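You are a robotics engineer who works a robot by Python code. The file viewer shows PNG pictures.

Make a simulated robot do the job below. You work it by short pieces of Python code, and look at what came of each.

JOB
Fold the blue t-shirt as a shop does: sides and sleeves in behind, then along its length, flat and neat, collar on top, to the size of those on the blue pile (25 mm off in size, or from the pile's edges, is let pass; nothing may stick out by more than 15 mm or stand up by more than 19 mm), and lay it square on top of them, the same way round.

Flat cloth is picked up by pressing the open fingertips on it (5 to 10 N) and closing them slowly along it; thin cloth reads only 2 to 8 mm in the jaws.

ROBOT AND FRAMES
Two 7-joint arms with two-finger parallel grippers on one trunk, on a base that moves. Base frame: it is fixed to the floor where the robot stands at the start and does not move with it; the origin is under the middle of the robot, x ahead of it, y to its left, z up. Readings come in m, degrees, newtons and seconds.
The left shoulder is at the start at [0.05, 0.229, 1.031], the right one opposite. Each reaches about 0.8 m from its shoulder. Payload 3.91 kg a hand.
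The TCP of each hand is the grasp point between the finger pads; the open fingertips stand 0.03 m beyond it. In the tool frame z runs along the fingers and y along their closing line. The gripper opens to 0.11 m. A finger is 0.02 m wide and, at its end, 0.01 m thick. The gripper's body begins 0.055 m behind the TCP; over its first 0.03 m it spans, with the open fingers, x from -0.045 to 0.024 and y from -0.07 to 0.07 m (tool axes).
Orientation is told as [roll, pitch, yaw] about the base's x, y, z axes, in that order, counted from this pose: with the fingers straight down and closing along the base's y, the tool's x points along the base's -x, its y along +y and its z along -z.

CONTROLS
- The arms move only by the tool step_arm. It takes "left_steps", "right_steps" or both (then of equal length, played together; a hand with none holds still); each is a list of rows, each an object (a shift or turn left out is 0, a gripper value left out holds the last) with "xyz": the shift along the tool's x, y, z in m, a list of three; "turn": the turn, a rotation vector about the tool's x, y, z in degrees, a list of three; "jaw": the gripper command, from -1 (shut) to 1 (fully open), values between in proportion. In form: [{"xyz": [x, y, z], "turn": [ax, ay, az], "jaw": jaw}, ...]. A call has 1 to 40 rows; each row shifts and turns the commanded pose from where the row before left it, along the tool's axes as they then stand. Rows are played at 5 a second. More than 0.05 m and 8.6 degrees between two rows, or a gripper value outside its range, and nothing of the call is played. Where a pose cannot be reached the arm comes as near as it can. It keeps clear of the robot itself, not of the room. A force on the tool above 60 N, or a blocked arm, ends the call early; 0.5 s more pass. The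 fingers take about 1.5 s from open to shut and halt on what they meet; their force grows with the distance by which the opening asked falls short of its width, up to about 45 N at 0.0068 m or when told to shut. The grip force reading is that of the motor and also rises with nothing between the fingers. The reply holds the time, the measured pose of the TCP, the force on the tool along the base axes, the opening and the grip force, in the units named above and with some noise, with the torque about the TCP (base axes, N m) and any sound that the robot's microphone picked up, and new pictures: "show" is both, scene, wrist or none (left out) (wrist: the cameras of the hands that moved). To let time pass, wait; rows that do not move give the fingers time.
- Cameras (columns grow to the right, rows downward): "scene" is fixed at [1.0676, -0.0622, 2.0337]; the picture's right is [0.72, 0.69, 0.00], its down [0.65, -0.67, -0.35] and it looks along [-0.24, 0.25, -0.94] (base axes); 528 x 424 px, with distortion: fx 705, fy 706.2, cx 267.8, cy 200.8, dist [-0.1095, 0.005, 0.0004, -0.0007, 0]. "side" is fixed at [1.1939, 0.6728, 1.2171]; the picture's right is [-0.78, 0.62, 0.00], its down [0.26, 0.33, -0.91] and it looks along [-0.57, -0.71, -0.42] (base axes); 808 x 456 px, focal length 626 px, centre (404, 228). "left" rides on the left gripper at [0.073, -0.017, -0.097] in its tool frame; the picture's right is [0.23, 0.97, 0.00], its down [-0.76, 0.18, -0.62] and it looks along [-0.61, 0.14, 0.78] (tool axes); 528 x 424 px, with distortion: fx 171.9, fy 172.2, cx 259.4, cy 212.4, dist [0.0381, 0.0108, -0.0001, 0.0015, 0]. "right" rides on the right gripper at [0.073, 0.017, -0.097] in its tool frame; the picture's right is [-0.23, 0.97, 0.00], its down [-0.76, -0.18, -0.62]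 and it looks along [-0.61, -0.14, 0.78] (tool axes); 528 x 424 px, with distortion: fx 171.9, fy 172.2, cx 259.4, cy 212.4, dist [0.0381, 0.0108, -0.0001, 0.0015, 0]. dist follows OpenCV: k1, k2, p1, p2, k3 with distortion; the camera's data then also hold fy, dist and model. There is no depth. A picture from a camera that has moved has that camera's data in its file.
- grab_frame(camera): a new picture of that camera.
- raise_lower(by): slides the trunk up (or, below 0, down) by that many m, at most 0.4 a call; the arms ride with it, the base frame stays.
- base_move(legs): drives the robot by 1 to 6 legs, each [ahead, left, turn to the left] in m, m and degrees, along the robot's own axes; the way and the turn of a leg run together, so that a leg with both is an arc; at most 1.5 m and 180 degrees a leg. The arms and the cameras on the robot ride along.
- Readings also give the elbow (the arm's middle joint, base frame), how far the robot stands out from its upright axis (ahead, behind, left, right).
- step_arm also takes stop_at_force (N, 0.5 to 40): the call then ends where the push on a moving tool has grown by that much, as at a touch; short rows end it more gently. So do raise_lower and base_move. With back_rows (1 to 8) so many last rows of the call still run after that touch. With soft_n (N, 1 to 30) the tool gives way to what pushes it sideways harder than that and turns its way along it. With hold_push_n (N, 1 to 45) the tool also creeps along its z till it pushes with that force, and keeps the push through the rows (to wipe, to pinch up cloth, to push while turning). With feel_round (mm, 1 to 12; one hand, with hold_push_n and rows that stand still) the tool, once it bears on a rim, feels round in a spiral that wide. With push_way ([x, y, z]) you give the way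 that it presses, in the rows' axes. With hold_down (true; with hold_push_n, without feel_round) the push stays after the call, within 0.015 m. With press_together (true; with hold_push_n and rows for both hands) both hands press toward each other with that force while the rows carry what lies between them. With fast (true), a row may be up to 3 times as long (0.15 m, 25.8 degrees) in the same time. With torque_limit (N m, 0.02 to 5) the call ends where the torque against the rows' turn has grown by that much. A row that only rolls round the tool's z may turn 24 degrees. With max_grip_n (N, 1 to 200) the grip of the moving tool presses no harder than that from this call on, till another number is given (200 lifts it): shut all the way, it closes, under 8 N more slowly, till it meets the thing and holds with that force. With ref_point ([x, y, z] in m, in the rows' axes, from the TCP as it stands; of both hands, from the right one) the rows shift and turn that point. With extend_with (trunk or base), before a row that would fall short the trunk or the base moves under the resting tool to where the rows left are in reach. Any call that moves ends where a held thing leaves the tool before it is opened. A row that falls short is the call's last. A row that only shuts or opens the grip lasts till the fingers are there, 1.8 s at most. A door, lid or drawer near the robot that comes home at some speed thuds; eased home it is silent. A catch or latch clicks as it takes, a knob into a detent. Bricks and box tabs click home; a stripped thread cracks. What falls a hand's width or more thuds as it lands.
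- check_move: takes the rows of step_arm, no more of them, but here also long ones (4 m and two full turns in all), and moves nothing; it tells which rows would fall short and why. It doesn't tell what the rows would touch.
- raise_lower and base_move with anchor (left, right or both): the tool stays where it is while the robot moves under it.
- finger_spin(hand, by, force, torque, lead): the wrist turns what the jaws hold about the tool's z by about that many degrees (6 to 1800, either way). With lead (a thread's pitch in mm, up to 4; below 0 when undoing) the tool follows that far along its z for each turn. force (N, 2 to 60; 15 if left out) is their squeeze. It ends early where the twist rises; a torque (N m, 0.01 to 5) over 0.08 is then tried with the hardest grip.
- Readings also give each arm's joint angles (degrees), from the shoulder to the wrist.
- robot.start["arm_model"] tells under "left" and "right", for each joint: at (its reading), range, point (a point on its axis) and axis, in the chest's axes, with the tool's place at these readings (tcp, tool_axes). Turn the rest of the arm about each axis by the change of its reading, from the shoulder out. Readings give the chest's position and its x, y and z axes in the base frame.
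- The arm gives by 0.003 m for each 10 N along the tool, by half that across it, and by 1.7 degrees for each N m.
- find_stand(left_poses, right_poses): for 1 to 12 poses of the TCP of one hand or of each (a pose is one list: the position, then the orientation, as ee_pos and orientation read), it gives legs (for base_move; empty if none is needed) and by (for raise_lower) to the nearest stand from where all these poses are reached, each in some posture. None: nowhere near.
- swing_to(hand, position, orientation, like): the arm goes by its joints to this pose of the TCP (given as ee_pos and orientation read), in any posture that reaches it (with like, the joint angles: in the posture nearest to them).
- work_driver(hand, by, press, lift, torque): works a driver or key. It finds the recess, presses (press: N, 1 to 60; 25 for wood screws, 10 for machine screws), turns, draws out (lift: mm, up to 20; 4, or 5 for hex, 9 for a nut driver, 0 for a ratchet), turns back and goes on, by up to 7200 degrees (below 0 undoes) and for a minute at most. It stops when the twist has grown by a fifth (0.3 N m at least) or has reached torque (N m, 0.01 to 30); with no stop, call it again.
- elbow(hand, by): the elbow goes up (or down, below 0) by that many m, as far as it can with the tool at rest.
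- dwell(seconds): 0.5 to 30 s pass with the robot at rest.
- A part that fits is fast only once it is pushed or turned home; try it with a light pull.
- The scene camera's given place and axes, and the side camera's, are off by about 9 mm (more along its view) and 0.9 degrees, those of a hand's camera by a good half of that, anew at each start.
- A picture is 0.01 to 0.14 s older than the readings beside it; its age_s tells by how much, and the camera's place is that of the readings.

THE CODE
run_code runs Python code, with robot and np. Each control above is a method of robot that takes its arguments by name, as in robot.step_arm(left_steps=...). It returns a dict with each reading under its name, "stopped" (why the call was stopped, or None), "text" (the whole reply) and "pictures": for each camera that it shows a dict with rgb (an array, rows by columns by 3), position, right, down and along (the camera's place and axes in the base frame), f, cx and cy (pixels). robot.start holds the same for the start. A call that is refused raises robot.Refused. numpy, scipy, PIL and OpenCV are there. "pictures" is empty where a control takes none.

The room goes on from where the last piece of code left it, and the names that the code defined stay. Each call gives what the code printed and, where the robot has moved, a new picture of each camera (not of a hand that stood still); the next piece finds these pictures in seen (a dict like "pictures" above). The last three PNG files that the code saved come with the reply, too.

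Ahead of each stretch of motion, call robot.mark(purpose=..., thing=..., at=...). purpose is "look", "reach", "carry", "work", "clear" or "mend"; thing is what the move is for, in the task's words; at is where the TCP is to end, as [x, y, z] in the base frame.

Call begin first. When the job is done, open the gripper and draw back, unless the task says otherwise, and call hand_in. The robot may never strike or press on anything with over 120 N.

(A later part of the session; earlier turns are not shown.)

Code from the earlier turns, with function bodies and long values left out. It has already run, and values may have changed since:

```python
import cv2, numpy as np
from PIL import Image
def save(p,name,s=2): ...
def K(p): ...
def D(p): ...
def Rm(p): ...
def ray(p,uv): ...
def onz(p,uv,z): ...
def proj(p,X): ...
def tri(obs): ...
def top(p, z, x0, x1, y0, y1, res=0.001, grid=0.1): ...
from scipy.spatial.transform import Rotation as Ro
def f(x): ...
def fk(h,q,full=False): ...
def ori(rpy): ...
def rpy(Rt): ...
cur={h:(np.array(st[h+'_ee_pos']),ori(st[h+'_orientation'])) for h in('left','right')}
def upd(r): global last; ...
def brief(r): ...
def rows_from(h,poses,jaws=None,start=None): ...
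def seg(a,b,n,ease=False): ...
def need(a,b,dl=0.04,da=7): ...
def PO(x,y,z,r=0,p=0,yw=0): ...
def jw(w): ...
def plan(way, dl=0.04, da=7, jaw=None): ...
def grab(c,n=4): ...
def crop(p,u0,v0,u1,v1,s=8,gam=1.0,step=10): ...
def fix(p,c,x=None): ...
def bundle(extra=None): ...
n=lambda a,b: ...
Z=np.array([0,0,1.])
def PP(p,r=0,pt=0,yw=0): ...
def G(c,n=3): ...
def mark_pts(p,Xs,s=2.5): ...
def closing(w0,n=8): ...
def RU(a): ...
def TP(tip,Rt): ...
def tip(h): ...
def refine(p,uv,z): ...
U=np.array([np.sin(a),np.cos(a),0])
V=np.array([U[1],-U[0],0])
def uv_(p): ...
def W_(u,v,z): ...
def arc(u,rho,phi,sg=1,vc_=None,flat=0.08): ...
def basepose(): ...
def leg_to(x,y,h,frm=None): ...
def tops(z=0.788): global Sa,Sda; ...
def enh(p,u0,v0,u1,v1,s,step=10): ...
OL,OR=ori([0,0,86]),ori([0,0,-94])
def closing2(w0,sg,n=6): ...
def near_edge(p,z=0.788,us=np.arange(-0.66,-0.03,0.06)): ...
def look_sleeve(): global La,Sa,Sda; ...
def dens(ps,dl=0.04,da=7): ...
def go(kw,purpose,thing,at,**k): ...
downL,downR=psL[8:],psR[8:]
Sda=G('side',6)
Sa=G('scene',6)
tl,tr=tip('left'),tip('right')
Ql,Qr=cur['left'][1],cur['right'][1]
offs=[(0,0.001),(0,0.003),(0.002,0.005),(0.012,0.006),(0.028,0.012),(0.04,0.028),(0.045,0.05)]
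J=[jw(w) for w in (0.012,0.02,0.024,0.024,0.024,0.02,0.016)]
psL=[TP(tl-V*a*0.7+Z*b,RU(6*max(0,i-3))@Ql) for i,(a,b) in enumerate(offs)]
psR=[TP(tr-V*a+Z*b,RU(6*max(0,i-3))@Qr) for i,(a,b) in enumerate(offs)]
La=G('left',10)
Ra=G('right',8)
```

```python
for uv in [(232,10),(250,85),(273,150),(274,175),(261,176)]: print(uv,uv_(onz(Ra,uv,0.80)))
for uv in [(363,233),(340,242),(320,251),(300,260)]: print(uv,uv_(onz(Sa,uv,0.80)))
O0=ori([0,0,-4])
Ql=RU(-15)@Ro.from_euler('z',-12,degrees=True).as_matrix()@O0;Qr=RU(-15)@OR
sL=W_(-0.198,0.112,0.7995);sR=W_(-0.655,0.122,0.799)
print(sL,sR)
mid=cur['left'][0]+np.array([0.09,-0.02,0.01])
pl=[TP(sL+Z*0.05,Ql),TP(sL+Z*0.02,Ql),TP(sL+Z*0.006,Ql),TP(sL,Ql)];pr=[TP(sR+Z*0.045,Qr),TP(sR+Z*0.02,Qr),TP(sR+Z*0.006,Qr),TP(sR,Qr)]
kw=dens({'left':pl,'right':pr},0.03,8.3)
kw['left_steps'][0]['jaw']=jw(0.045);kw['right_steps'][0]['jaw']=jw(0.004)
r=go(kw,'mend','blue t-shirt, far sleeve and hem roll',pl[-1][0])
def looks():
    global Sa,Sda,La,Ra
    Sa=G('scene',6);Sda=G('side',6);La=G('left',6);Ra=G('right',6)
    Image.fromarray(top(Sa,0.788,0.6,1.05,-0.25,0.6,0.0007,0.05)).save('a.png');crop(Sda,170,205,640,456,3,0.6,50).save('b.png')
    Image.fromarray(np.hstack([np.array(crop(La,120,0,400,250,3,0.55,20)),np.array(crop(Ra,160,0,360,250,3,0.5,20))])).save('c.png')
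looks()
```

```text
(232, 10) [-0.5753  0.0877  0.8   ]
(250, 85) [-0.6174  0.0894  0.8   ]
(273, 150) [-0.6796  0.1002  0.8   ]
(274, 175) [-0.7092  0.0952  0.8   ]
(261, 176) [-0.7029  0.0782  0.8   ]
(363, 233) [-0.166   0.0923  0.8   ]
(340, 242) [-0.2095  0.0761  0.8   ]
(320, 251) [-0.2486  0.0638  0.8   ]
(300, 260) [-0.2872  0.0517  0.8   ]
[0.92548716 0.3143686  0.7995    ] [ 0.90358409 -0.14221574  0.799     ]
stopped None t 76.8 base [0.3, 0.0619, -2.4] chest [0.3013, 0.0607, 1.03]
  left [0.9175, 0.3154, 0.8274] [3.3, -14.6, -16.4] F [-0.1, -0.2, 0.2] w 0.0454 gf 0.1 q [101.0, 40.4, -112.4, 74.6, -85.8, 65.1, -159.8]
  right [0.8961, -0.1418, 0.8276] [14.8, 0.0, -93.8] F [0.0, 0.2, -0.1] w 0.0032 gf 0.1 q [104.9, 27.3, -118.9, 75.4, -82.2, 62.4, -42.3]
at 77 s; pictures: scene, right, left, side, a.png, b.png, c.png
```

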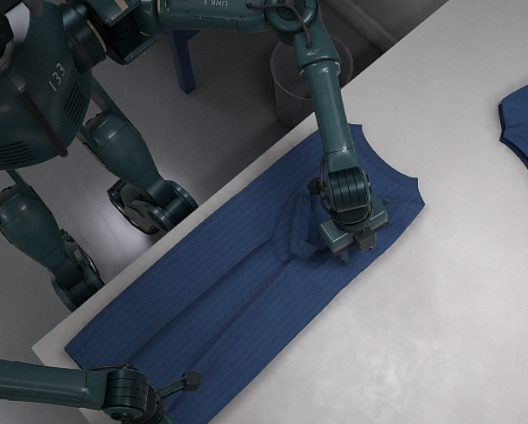

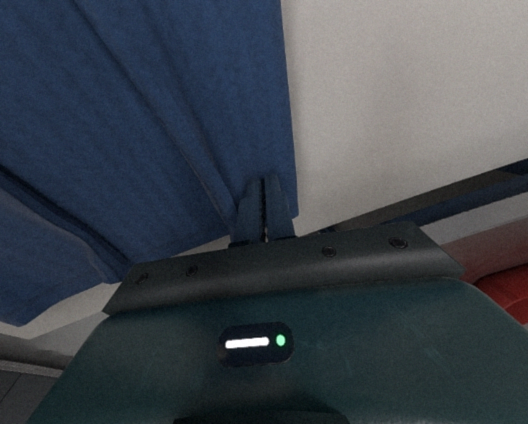

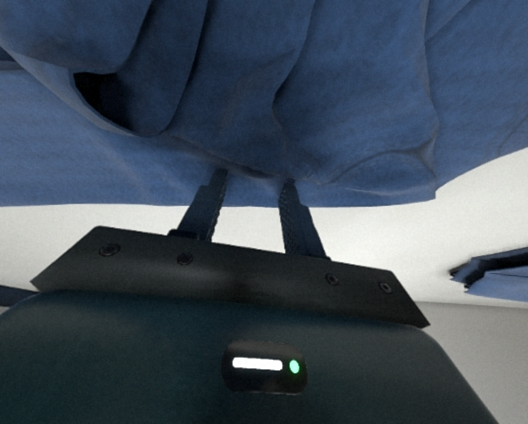

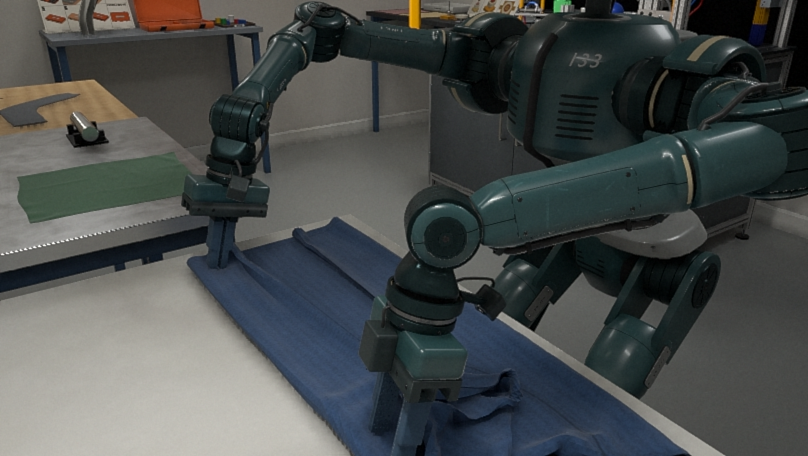

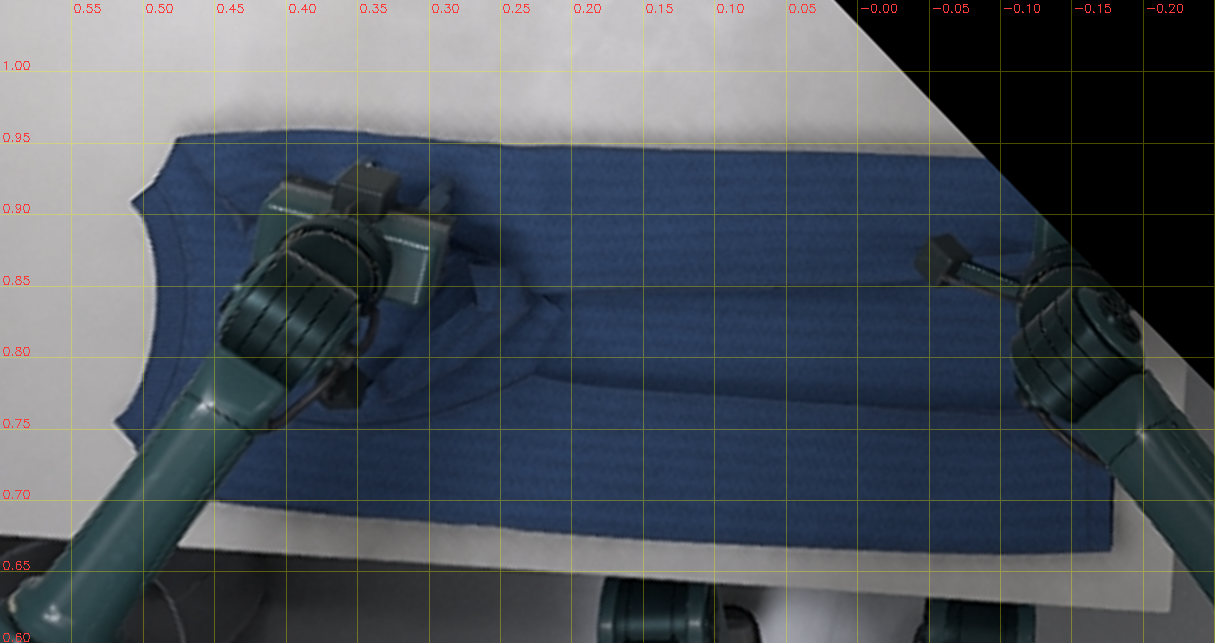

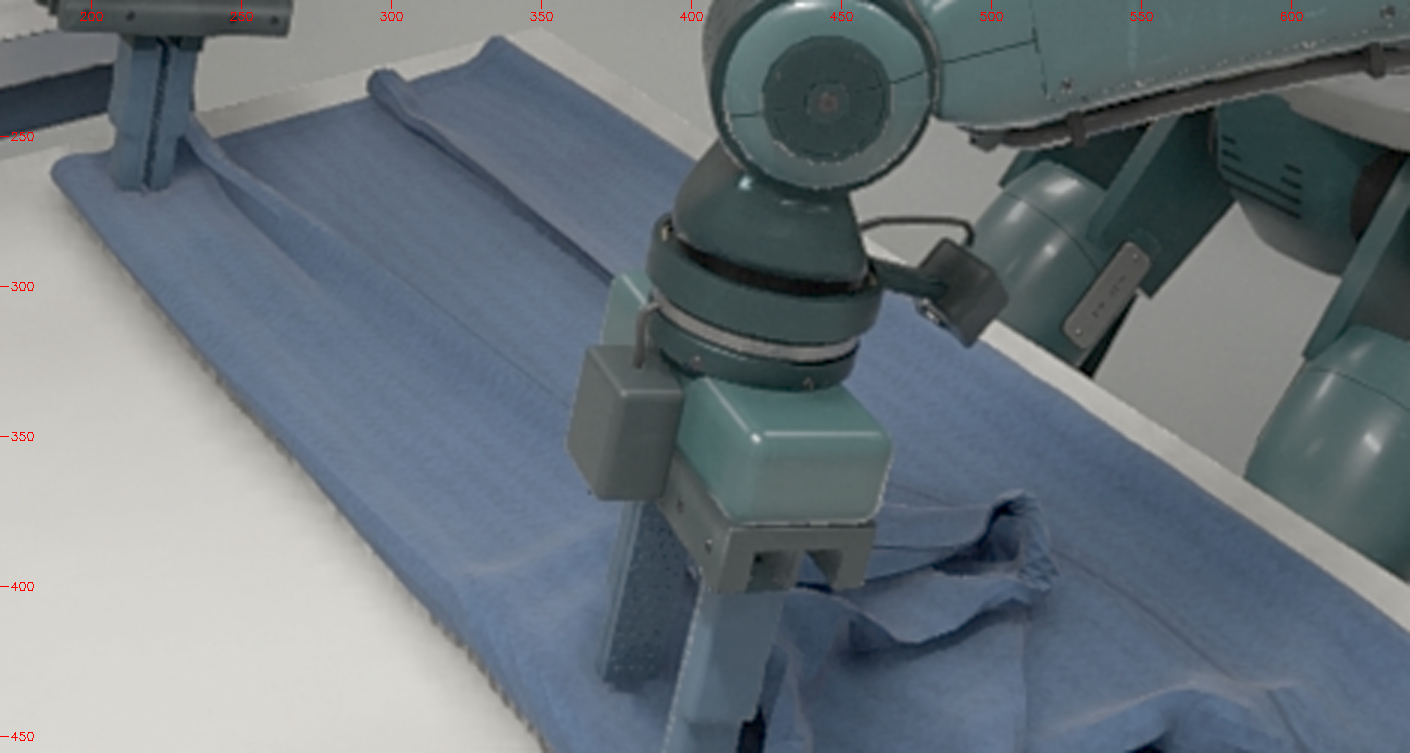

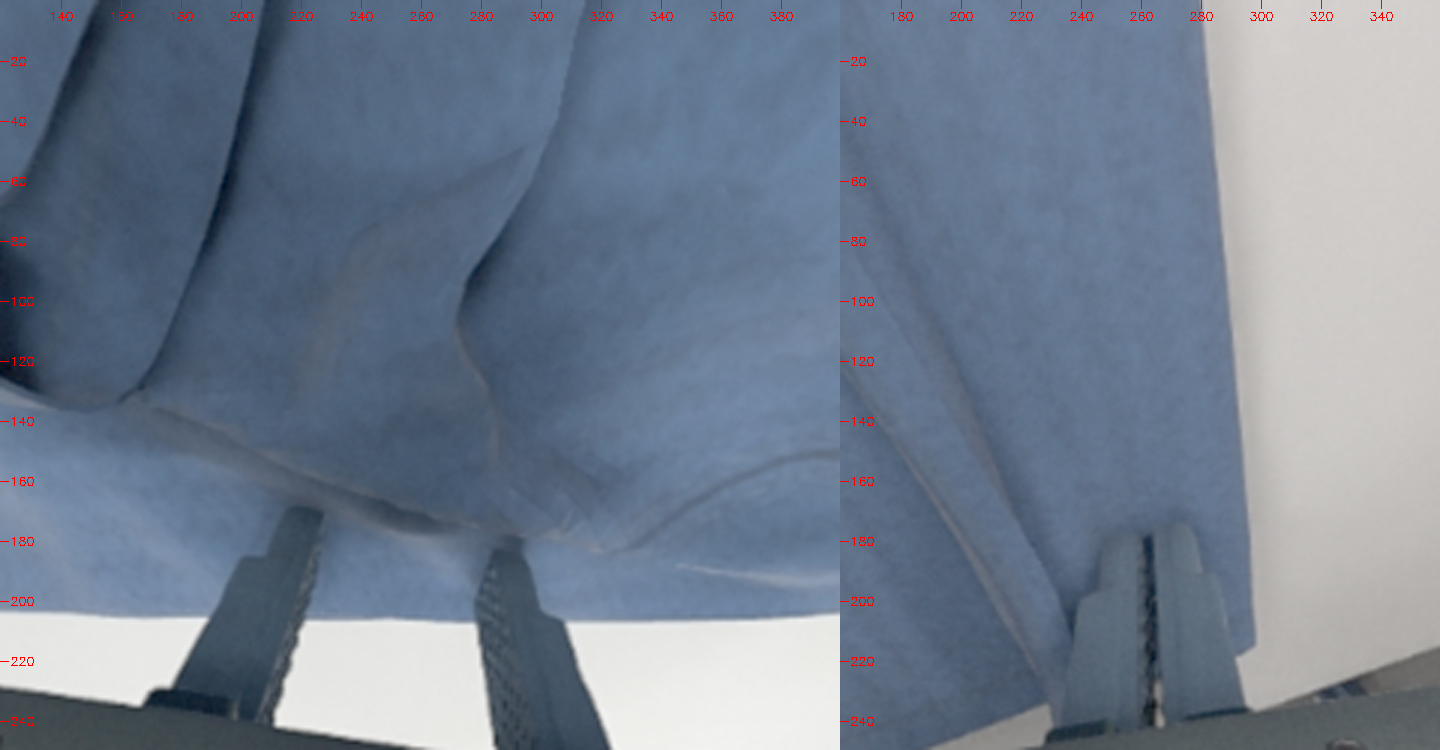

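```python
Ql2=RU(-15)@O0
pl=seg(TP(sL,Ql),TP(sL-V*0.075-U*0.003+Z*0.001,Ql2),7);pr=seg(TP(sR,Qr),TP(sR-V*0.04+Z*0.003,Qr),7)
r=go(dens({'left':pl,'right':pr}),'mend','blue t-shirt, stroke far sleeve and hem roll out',pl[-1][0]);looks()
```

```text
stopped None t 78.6 base [0.3, 0.0619, -2.4] chest [0.3013, 0.0608, 1.0286]
  left [0.8426, 0.3167, 0.8297] [0.1, -14.9, -4.3] F [0.3, 0.0, -0.1] w 0.0454 gf 0.0 q [107.1, 51.4, -116.3, 96.9, -91.3, 65.2, -136.4]
  right [0.8554, -0.1386, 0.8308] [14.8, 0.0, -93.9] F [0.0, 0.2, -0.2] w 0.0032 gf 0.0 q [108.5, 32.0, -120.2, 88.0, -85.7, 62.3, -34.4]
at 79 s; pictures: scene, right, left, side, a.png, b.png, c.png
```

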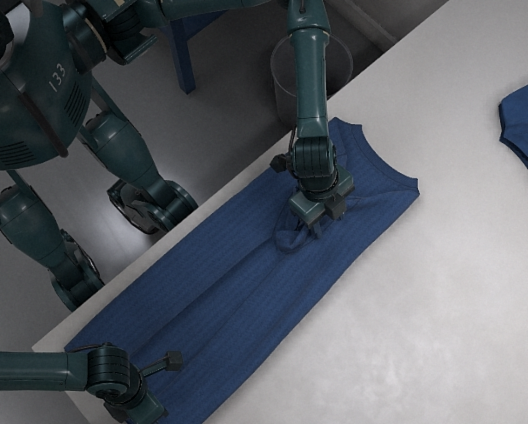

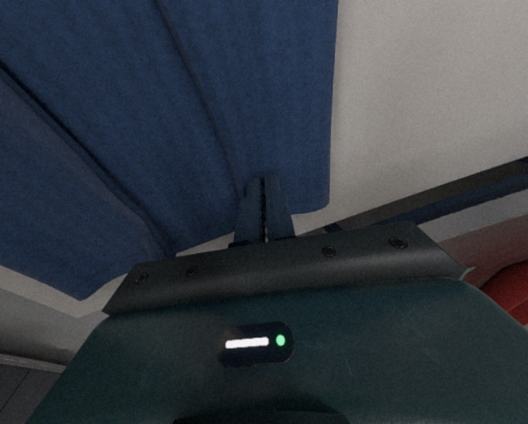

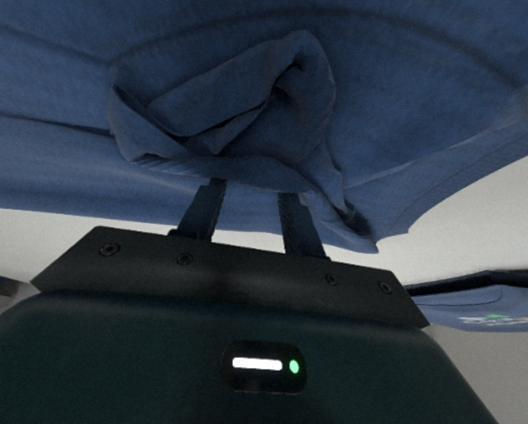

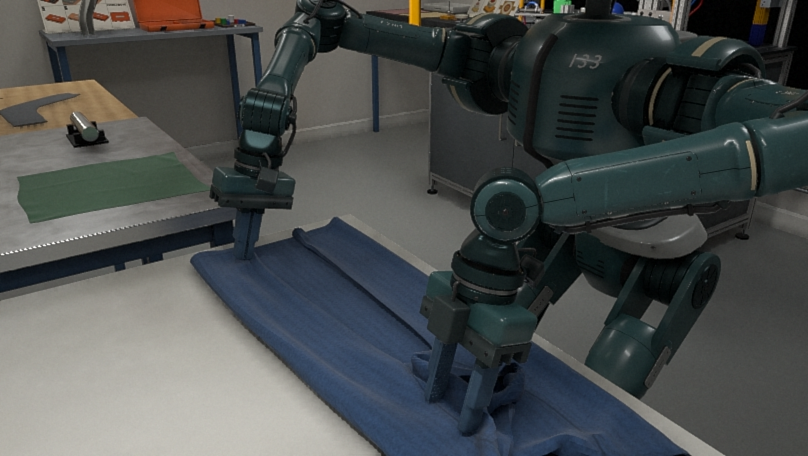

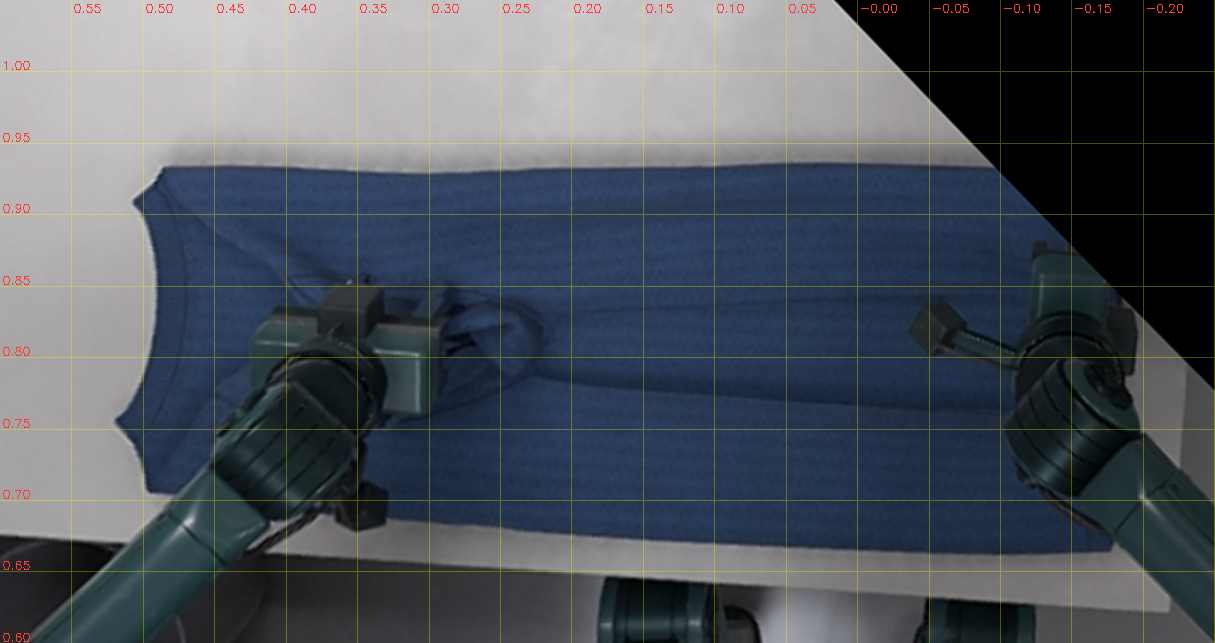

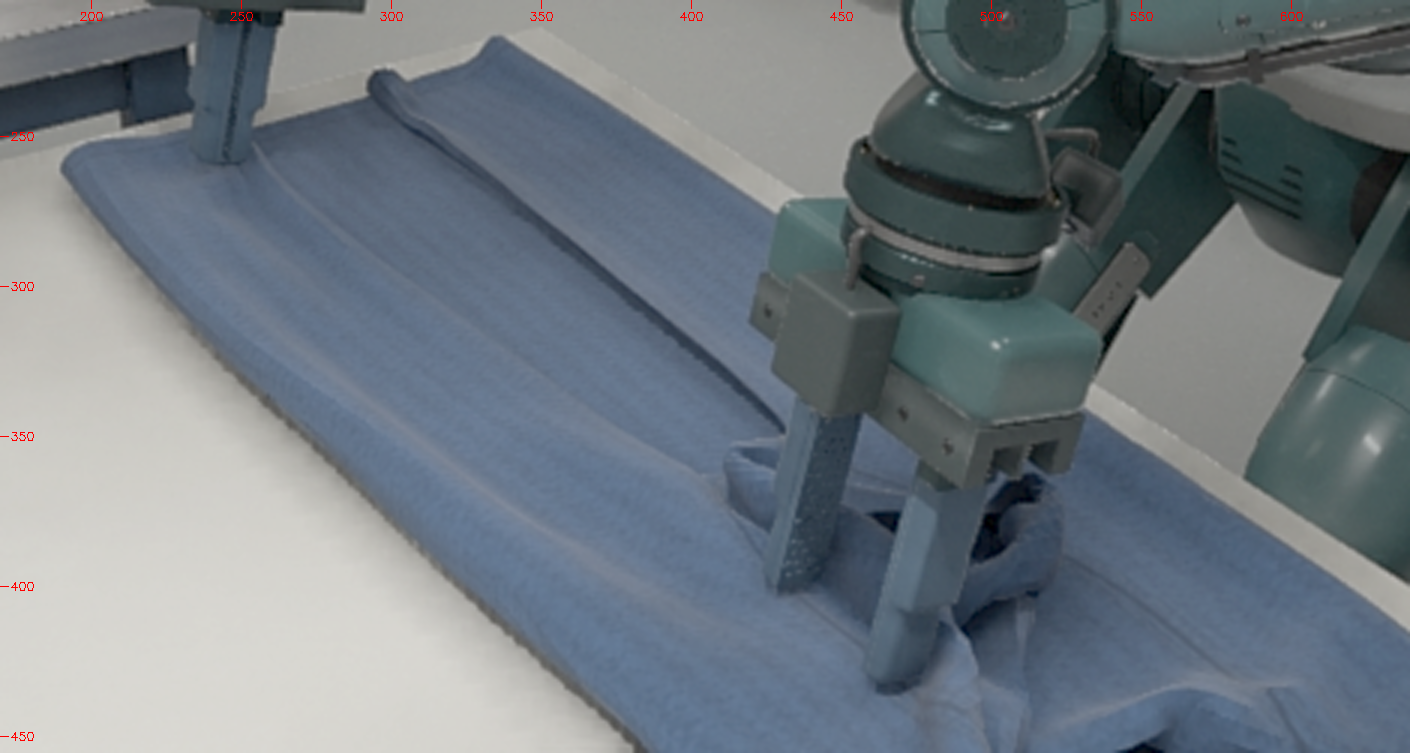

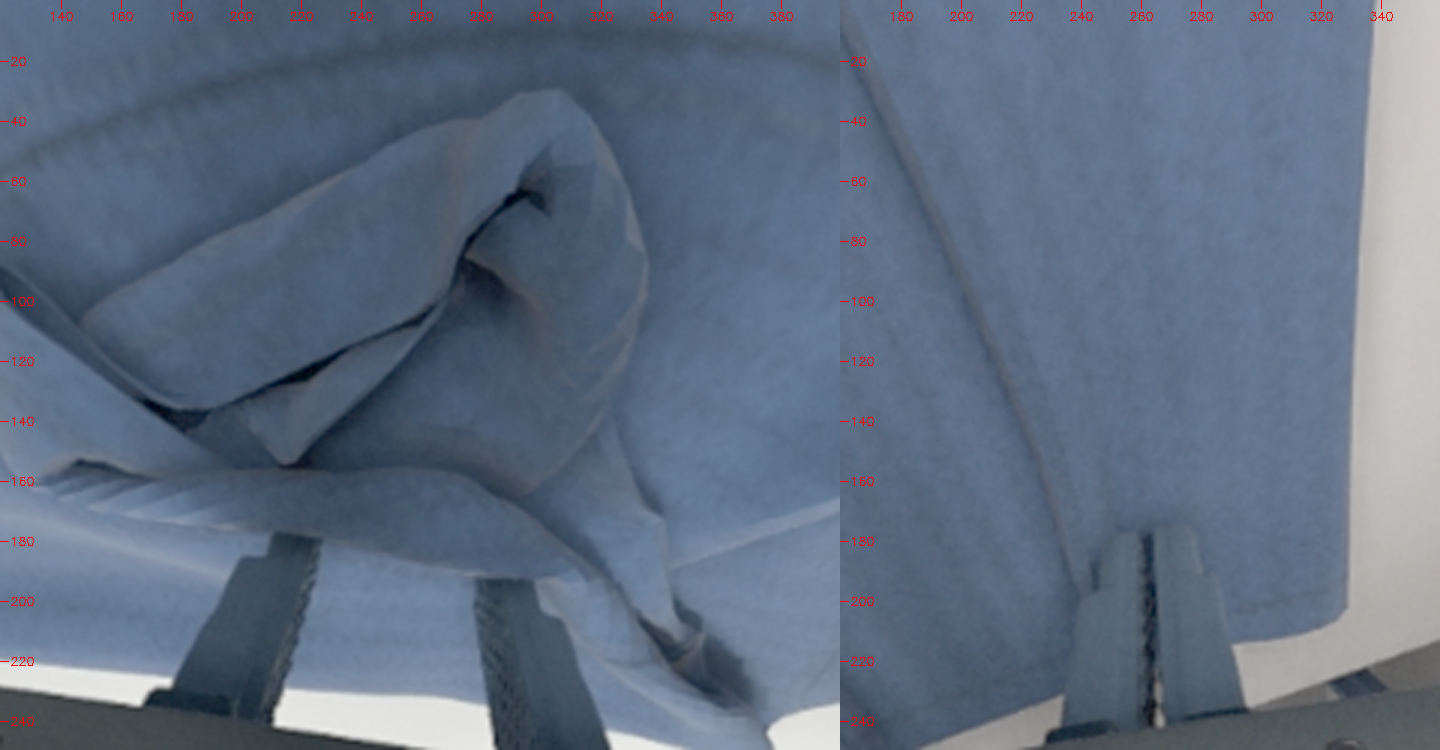

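```python
tl,tr=tip('left'),tip('right')
pl=[TP(tl+V*0.006+Z*0.012,Ql2),TP(tl+V*0.006+Z*0.04,RU(-10)@O0),TP(tl-V*0.015+U*0.02+Z*0.075,RU(-4)@O0)]
pr=[TP(tr-V*0.012+Z*0.002,Qr),TP(tr-V*0.028+Z*0.008,Qr),TP(tr-V*0.035+Z*0.05,RU(-8)@OR)]
r=go(dens({'left':pl,'right':pr},0.03),'mend','blue t-shirt, far sleeve tip',pl[-1][0]);looks()
crop(La,130,20,380,240,5,0.6,10).save('c.png');crop(Sda,390,320,590,456,6,0.6,10).save('b.png')
```

```text
stopped None t 80.1 base [0.3, 0.0619, -2.4] chest [0.3012, 0.0608, 1.0296]
  left [0.8343, 0.3371, 0.9056] [-0.1, -4.2, -4.0] F [-0.1, -0.3, 0.3] w 0.0454 gf 0.1 q [112.9, 49.7, -111.8, 87.7, -77.5, 83.3, -146.7]
  right [0.8238, -0.1363, 0.882] [8.5, 0.1, -94.1] F [0.2, -0.1, -0.3] w 0.0032 gf 0.0 q [114.4, 33.7, -117.9, 90.7, -76.5, 71.6, -36.7]
at 80 s; pictures: scene, right, left, side, a.png, c.png, b.png
```

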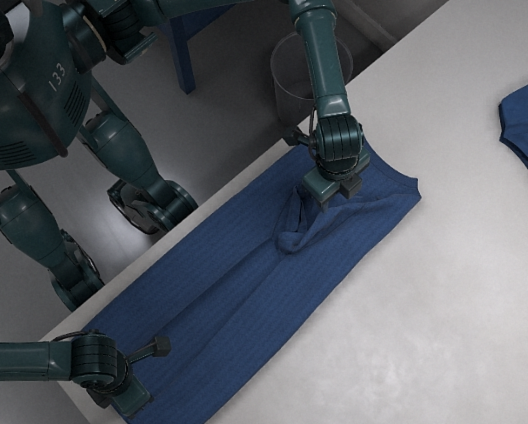

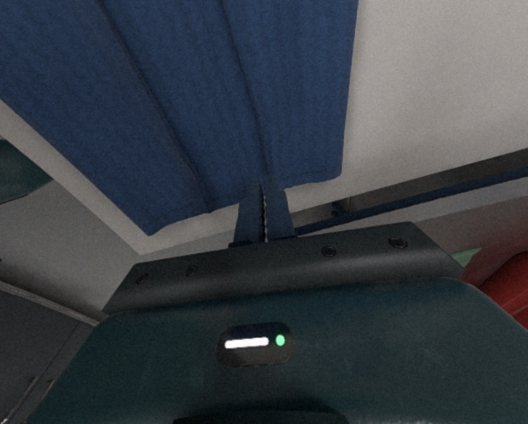

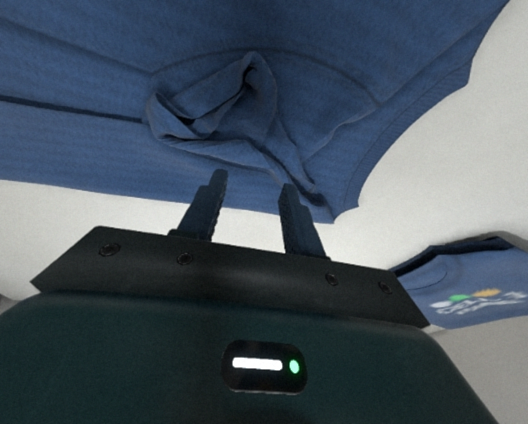

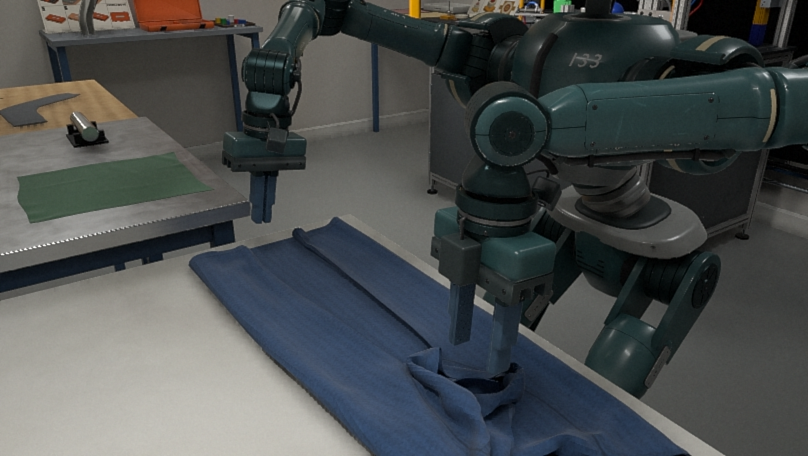

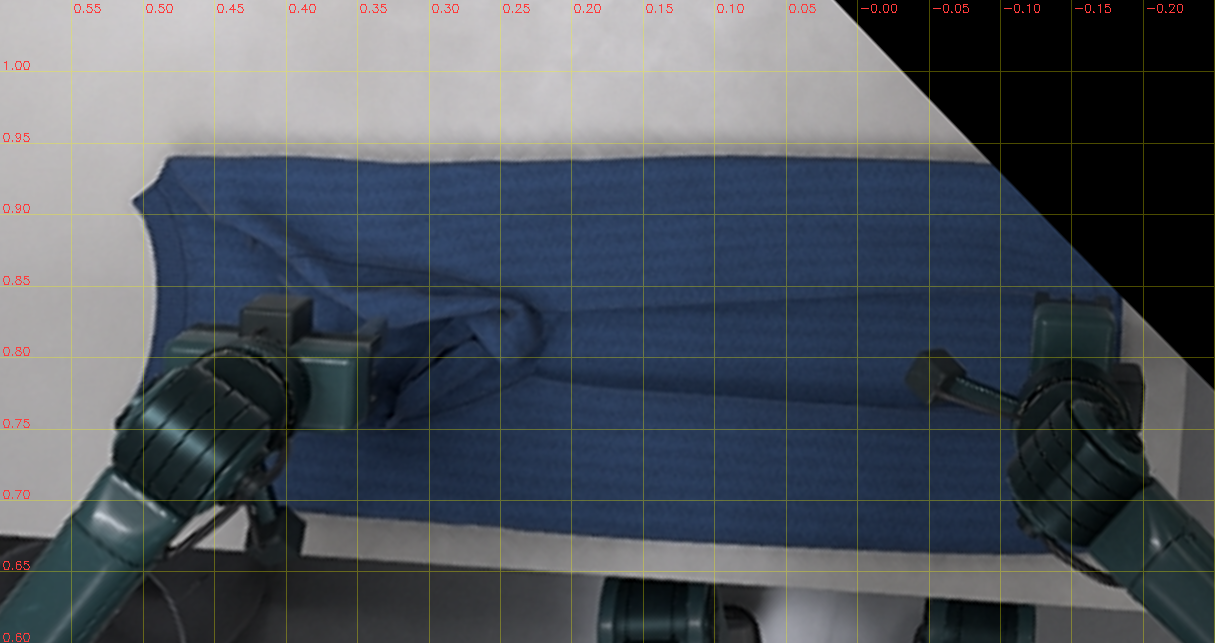

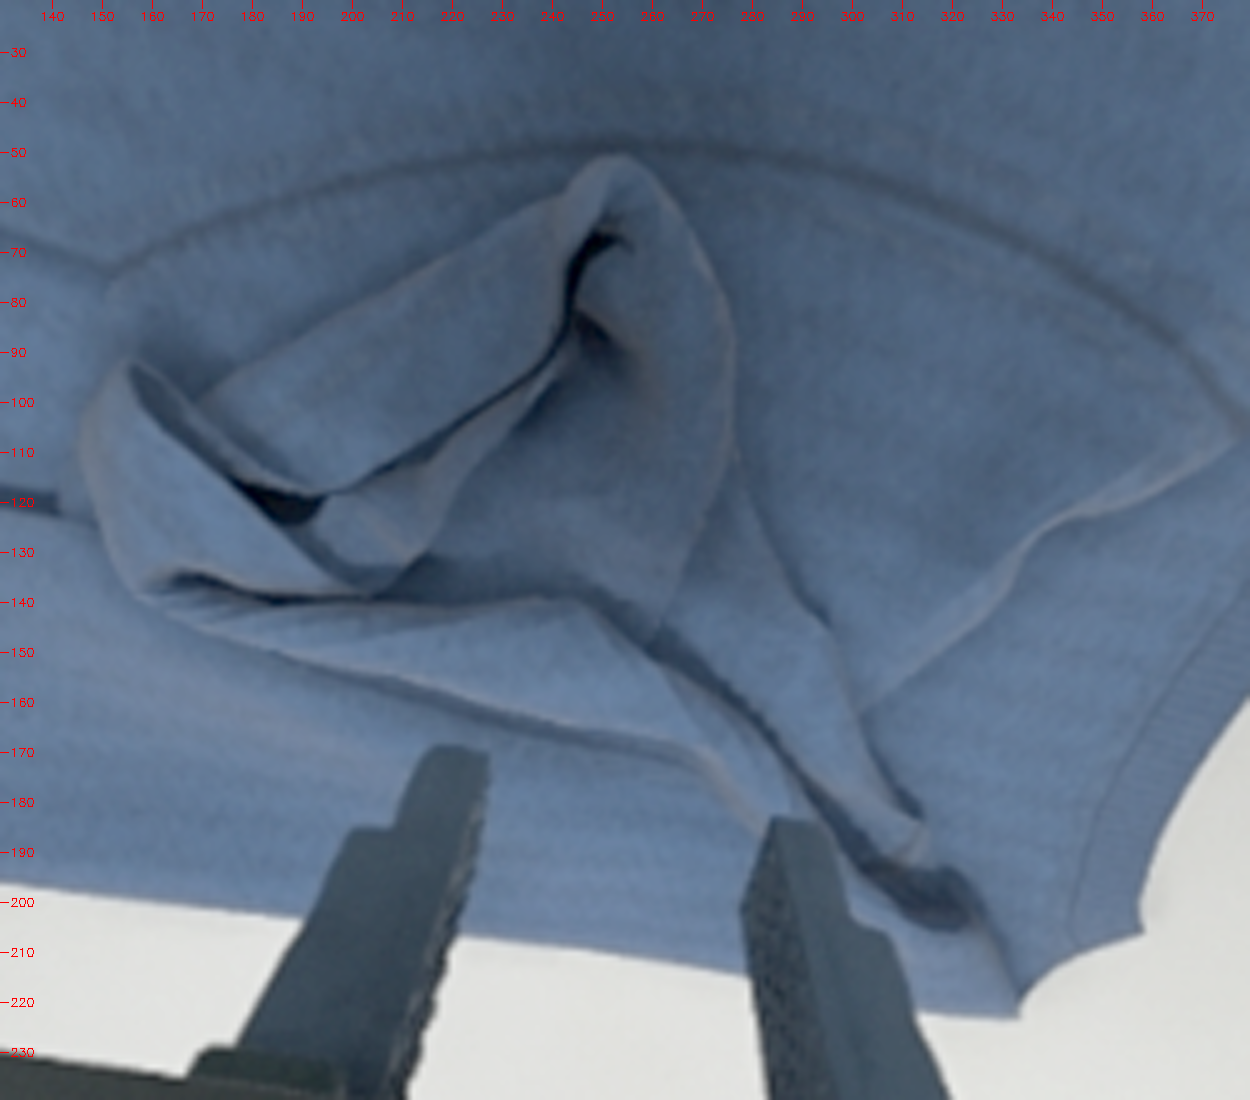

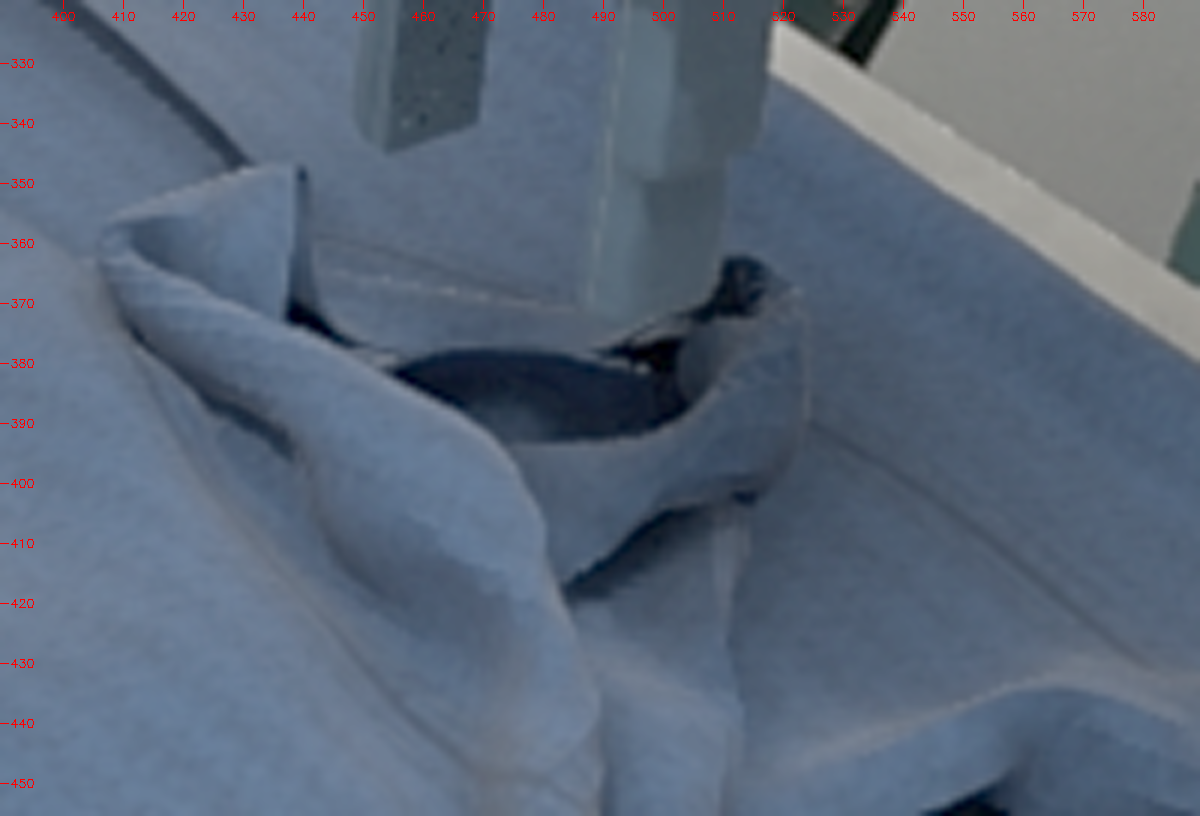

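```python
for n_,o in {'low':[(La,(156,92)),(Sda,(439.5,347.5))],'knobtop':[(La,(250,62)),(Sda,(513,363))],'knob+u':[(La,(268,70)),(Sda,(521,370))],'tipin':[(La,(246,84)),(Sda,(502,378))],'wall':[(La,(274,100)),(Sda,(503,390))]}.items():
    X,e=tri(o);print(n_,X.round(4),uv_(X),e)
print(uv_(onz(La,(253,51),0.81)),uv_(onz(La,(238,70),0.81)),uv_(onz(La,(275,80),0.81)),uv_(onz(La,(252,68),0.82)))
```

```text
low [0.7973 0.2379 0.8097] [-0.2832 -0.0105  0.8097] [0.0017, 0.0017]
knobtop [0.7637 0.3181 0.8201] [-0.2056 -0.0496  0.8201] [0.0022, 0.0022]
knob+u [0.7662 0.3321 0.8205] [-0.1915 -0.0482  0.8205] [0.0026, 0.0026]
tipin [0.7782 0.3161 0.8065] [-0.2065 -0.0351  0.8065] [0.0015, 0.0015]
wall [0.7895 0.3375 0.8085] [-0.1844 -0.0252  0.8085] [0.0082, 0.0082]
[-0.2033 -0.057   0.81  ] [-0.2132 -0.0437  0.81  ] [-0.1817 -0.0446  0.81  ] [-0.2018 -0.0482  0.82  ]
at 80 s; pictures: none, as the robot has not moved
```

```python
g=W_(-0.199,-0.043,0.7995);Q=RU(-5)@ori([0,0,0])
pl=[TP(g+Z*0.045,Q),TP(g+Z*0.015,Q),TP(g,Q)]
r=go(dens({'left':pl},0.03),'reach','blue t-shirt, far sleeve tip',pl[-1][0])
La=G('left',4);crop(La,150,60,370,240,5,0.6,10).save('a.png')
```

```text
stopped None t 81.8 base [0.3, 0.0619, -2.4] chest [0.3012, 0.0609, 1.0288]
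  left [0.7685, 0.3249, 0.8294] [-0.2, -4.7, 0.3] F [0.2, 0.0, 0.0] w 0.0454 gf 0.1 q [109.8, 57.6, -117.0, 107.2, -86.3, 74.2, -130.3]
  right [0.8236, -0.1364, 0.8816] [8.5, 0.1, -94.2] F [0.1, -0.2, 0.0] w 0.0032 gf 0.1 q [114.4, 33.8, -117.9, 90.8, -76.5, 71.6, -36.6]
at 82 s; pictures: scene, left, side, a.png
```

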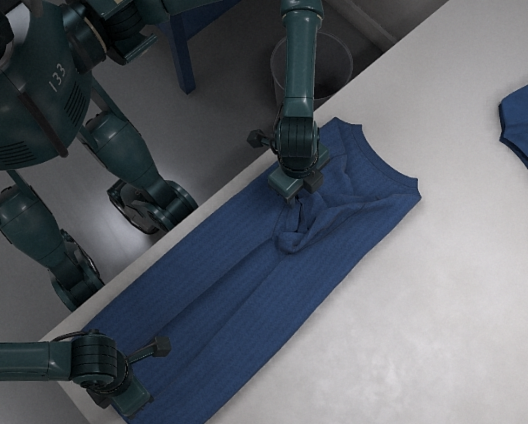

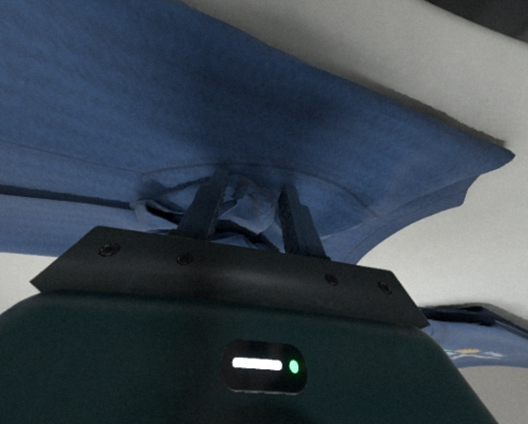

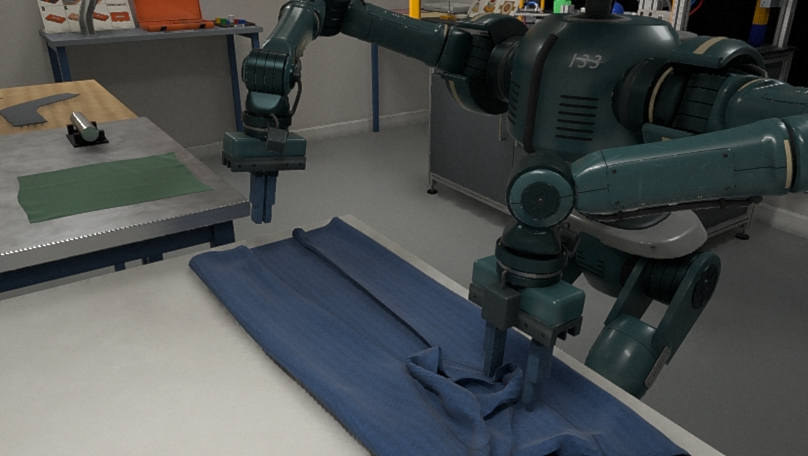

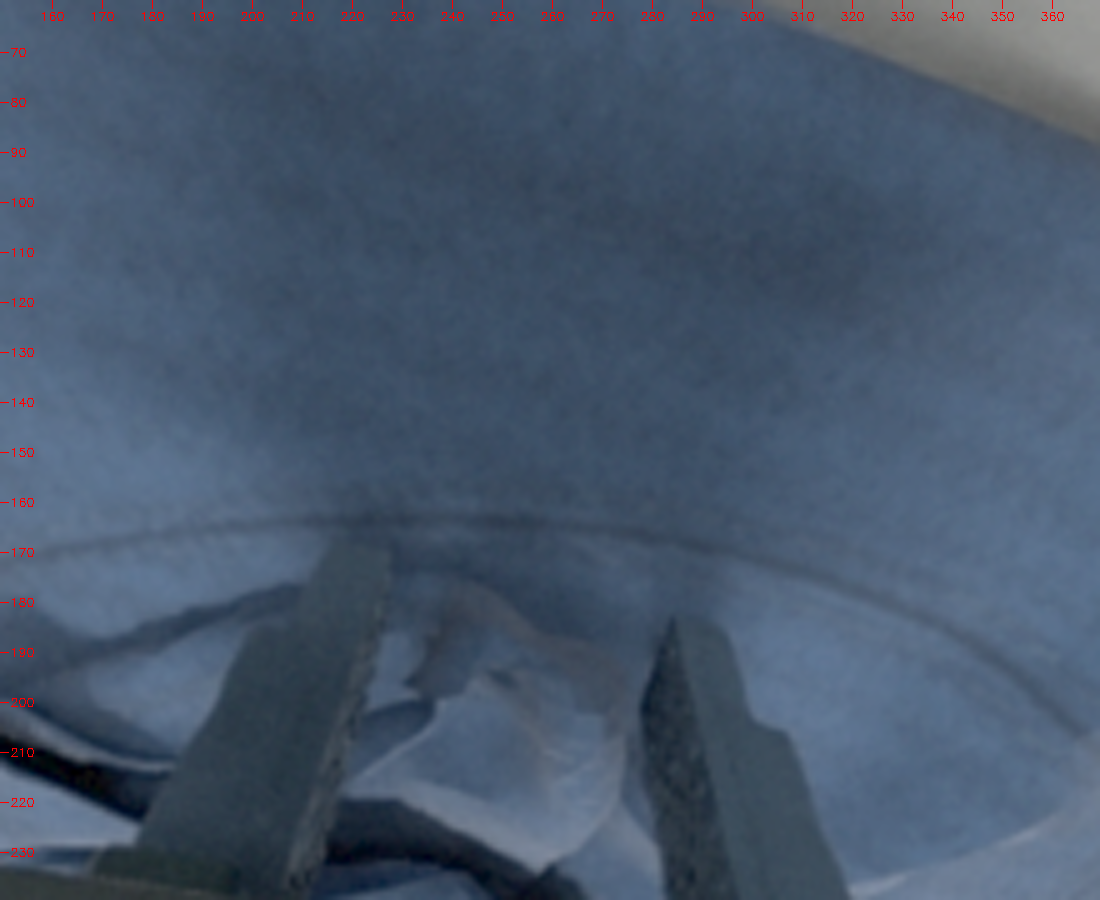

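```python
robot.mark(purpose='work',thing='blue t-shirt, grip far sleeve tip',at=[float(v) for v in cur['left'][0]])
rr=[{'xyz':[-0.003,0,0.001]}]+closing(0.045,4)
r=upd(robot.step_arm(left_steps=rr,max_grip_n=40));brief(r)
pl=[]
for t in np.linspace(0.09,1,11):
    phi=177-t*90;rho=0.178+0.032*t;vc_=0.138+0.017*t
    pl.append(TP(arc(-0.199+0.024*t,rho,phi,-1,vc_,0.0)+Z*0.004*(1-t),RU(-5-15*t)@ori([0,0,8*t])))
r=go(dens({'left':pl},0.045),'mend','blue t-shirt, hang far sleeve straight',pl[-1][0])
Sda=G('side',6);La=G('left',6);Sa=G('scene',6)
crop(Sda,220,230,500,456,5,0.6,20).save('a.png');crop(La,100,0,400,245,4,0.55,20).save('b.png')
```

```text
stopped None t 84.8 base [0.3, 0.0619, -2.4] chest [0.3012, 0.0608, 1.0288]
  left [0.7718, 0.3243, 0.8288] [-0.3, -4.7, 0.3] F [0.0, -0.1, 0.3] w 0.0036 gf 44.9 q [109.5, 57.1, -116.8, 106.3, -86.1, 74.0, -130.6]
  right [0.8235, -0.1364, 0.8815] [8.5, 0.1, -94.2] F [0.0, -0.2, 0.0] w 0.0032 gf 0.0 q [114.4, 33.8, -117.9, 90.8, -76.5, 71.6, -36.6]
stopped None t 87.5 base [0.3, 0.0619, -2.4] chest [0.3011, 0.0609, 1.0293]
  left [0.9704, 0.3344, 1.0276] [-4.5, -19.4, 8.6] F [-0.5, -0.4, -0.5] w 0.0036 gf 44.8 q [114.1, 29.7, -105.5, 46.7, -77.3, 82.6, -154.0]
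  right [0.8235, -0.1363, 0.8816] [8.5, 0.0, -94.2] F [-0.1, -0.2, -0.1] w 0.0032 gf 0.1 q [114.4, 33.8, -117.9, 90.8, -76.5, 71.6, -36.6]
at 88 s; pictures: scene, left, side, a.png, b.png
```

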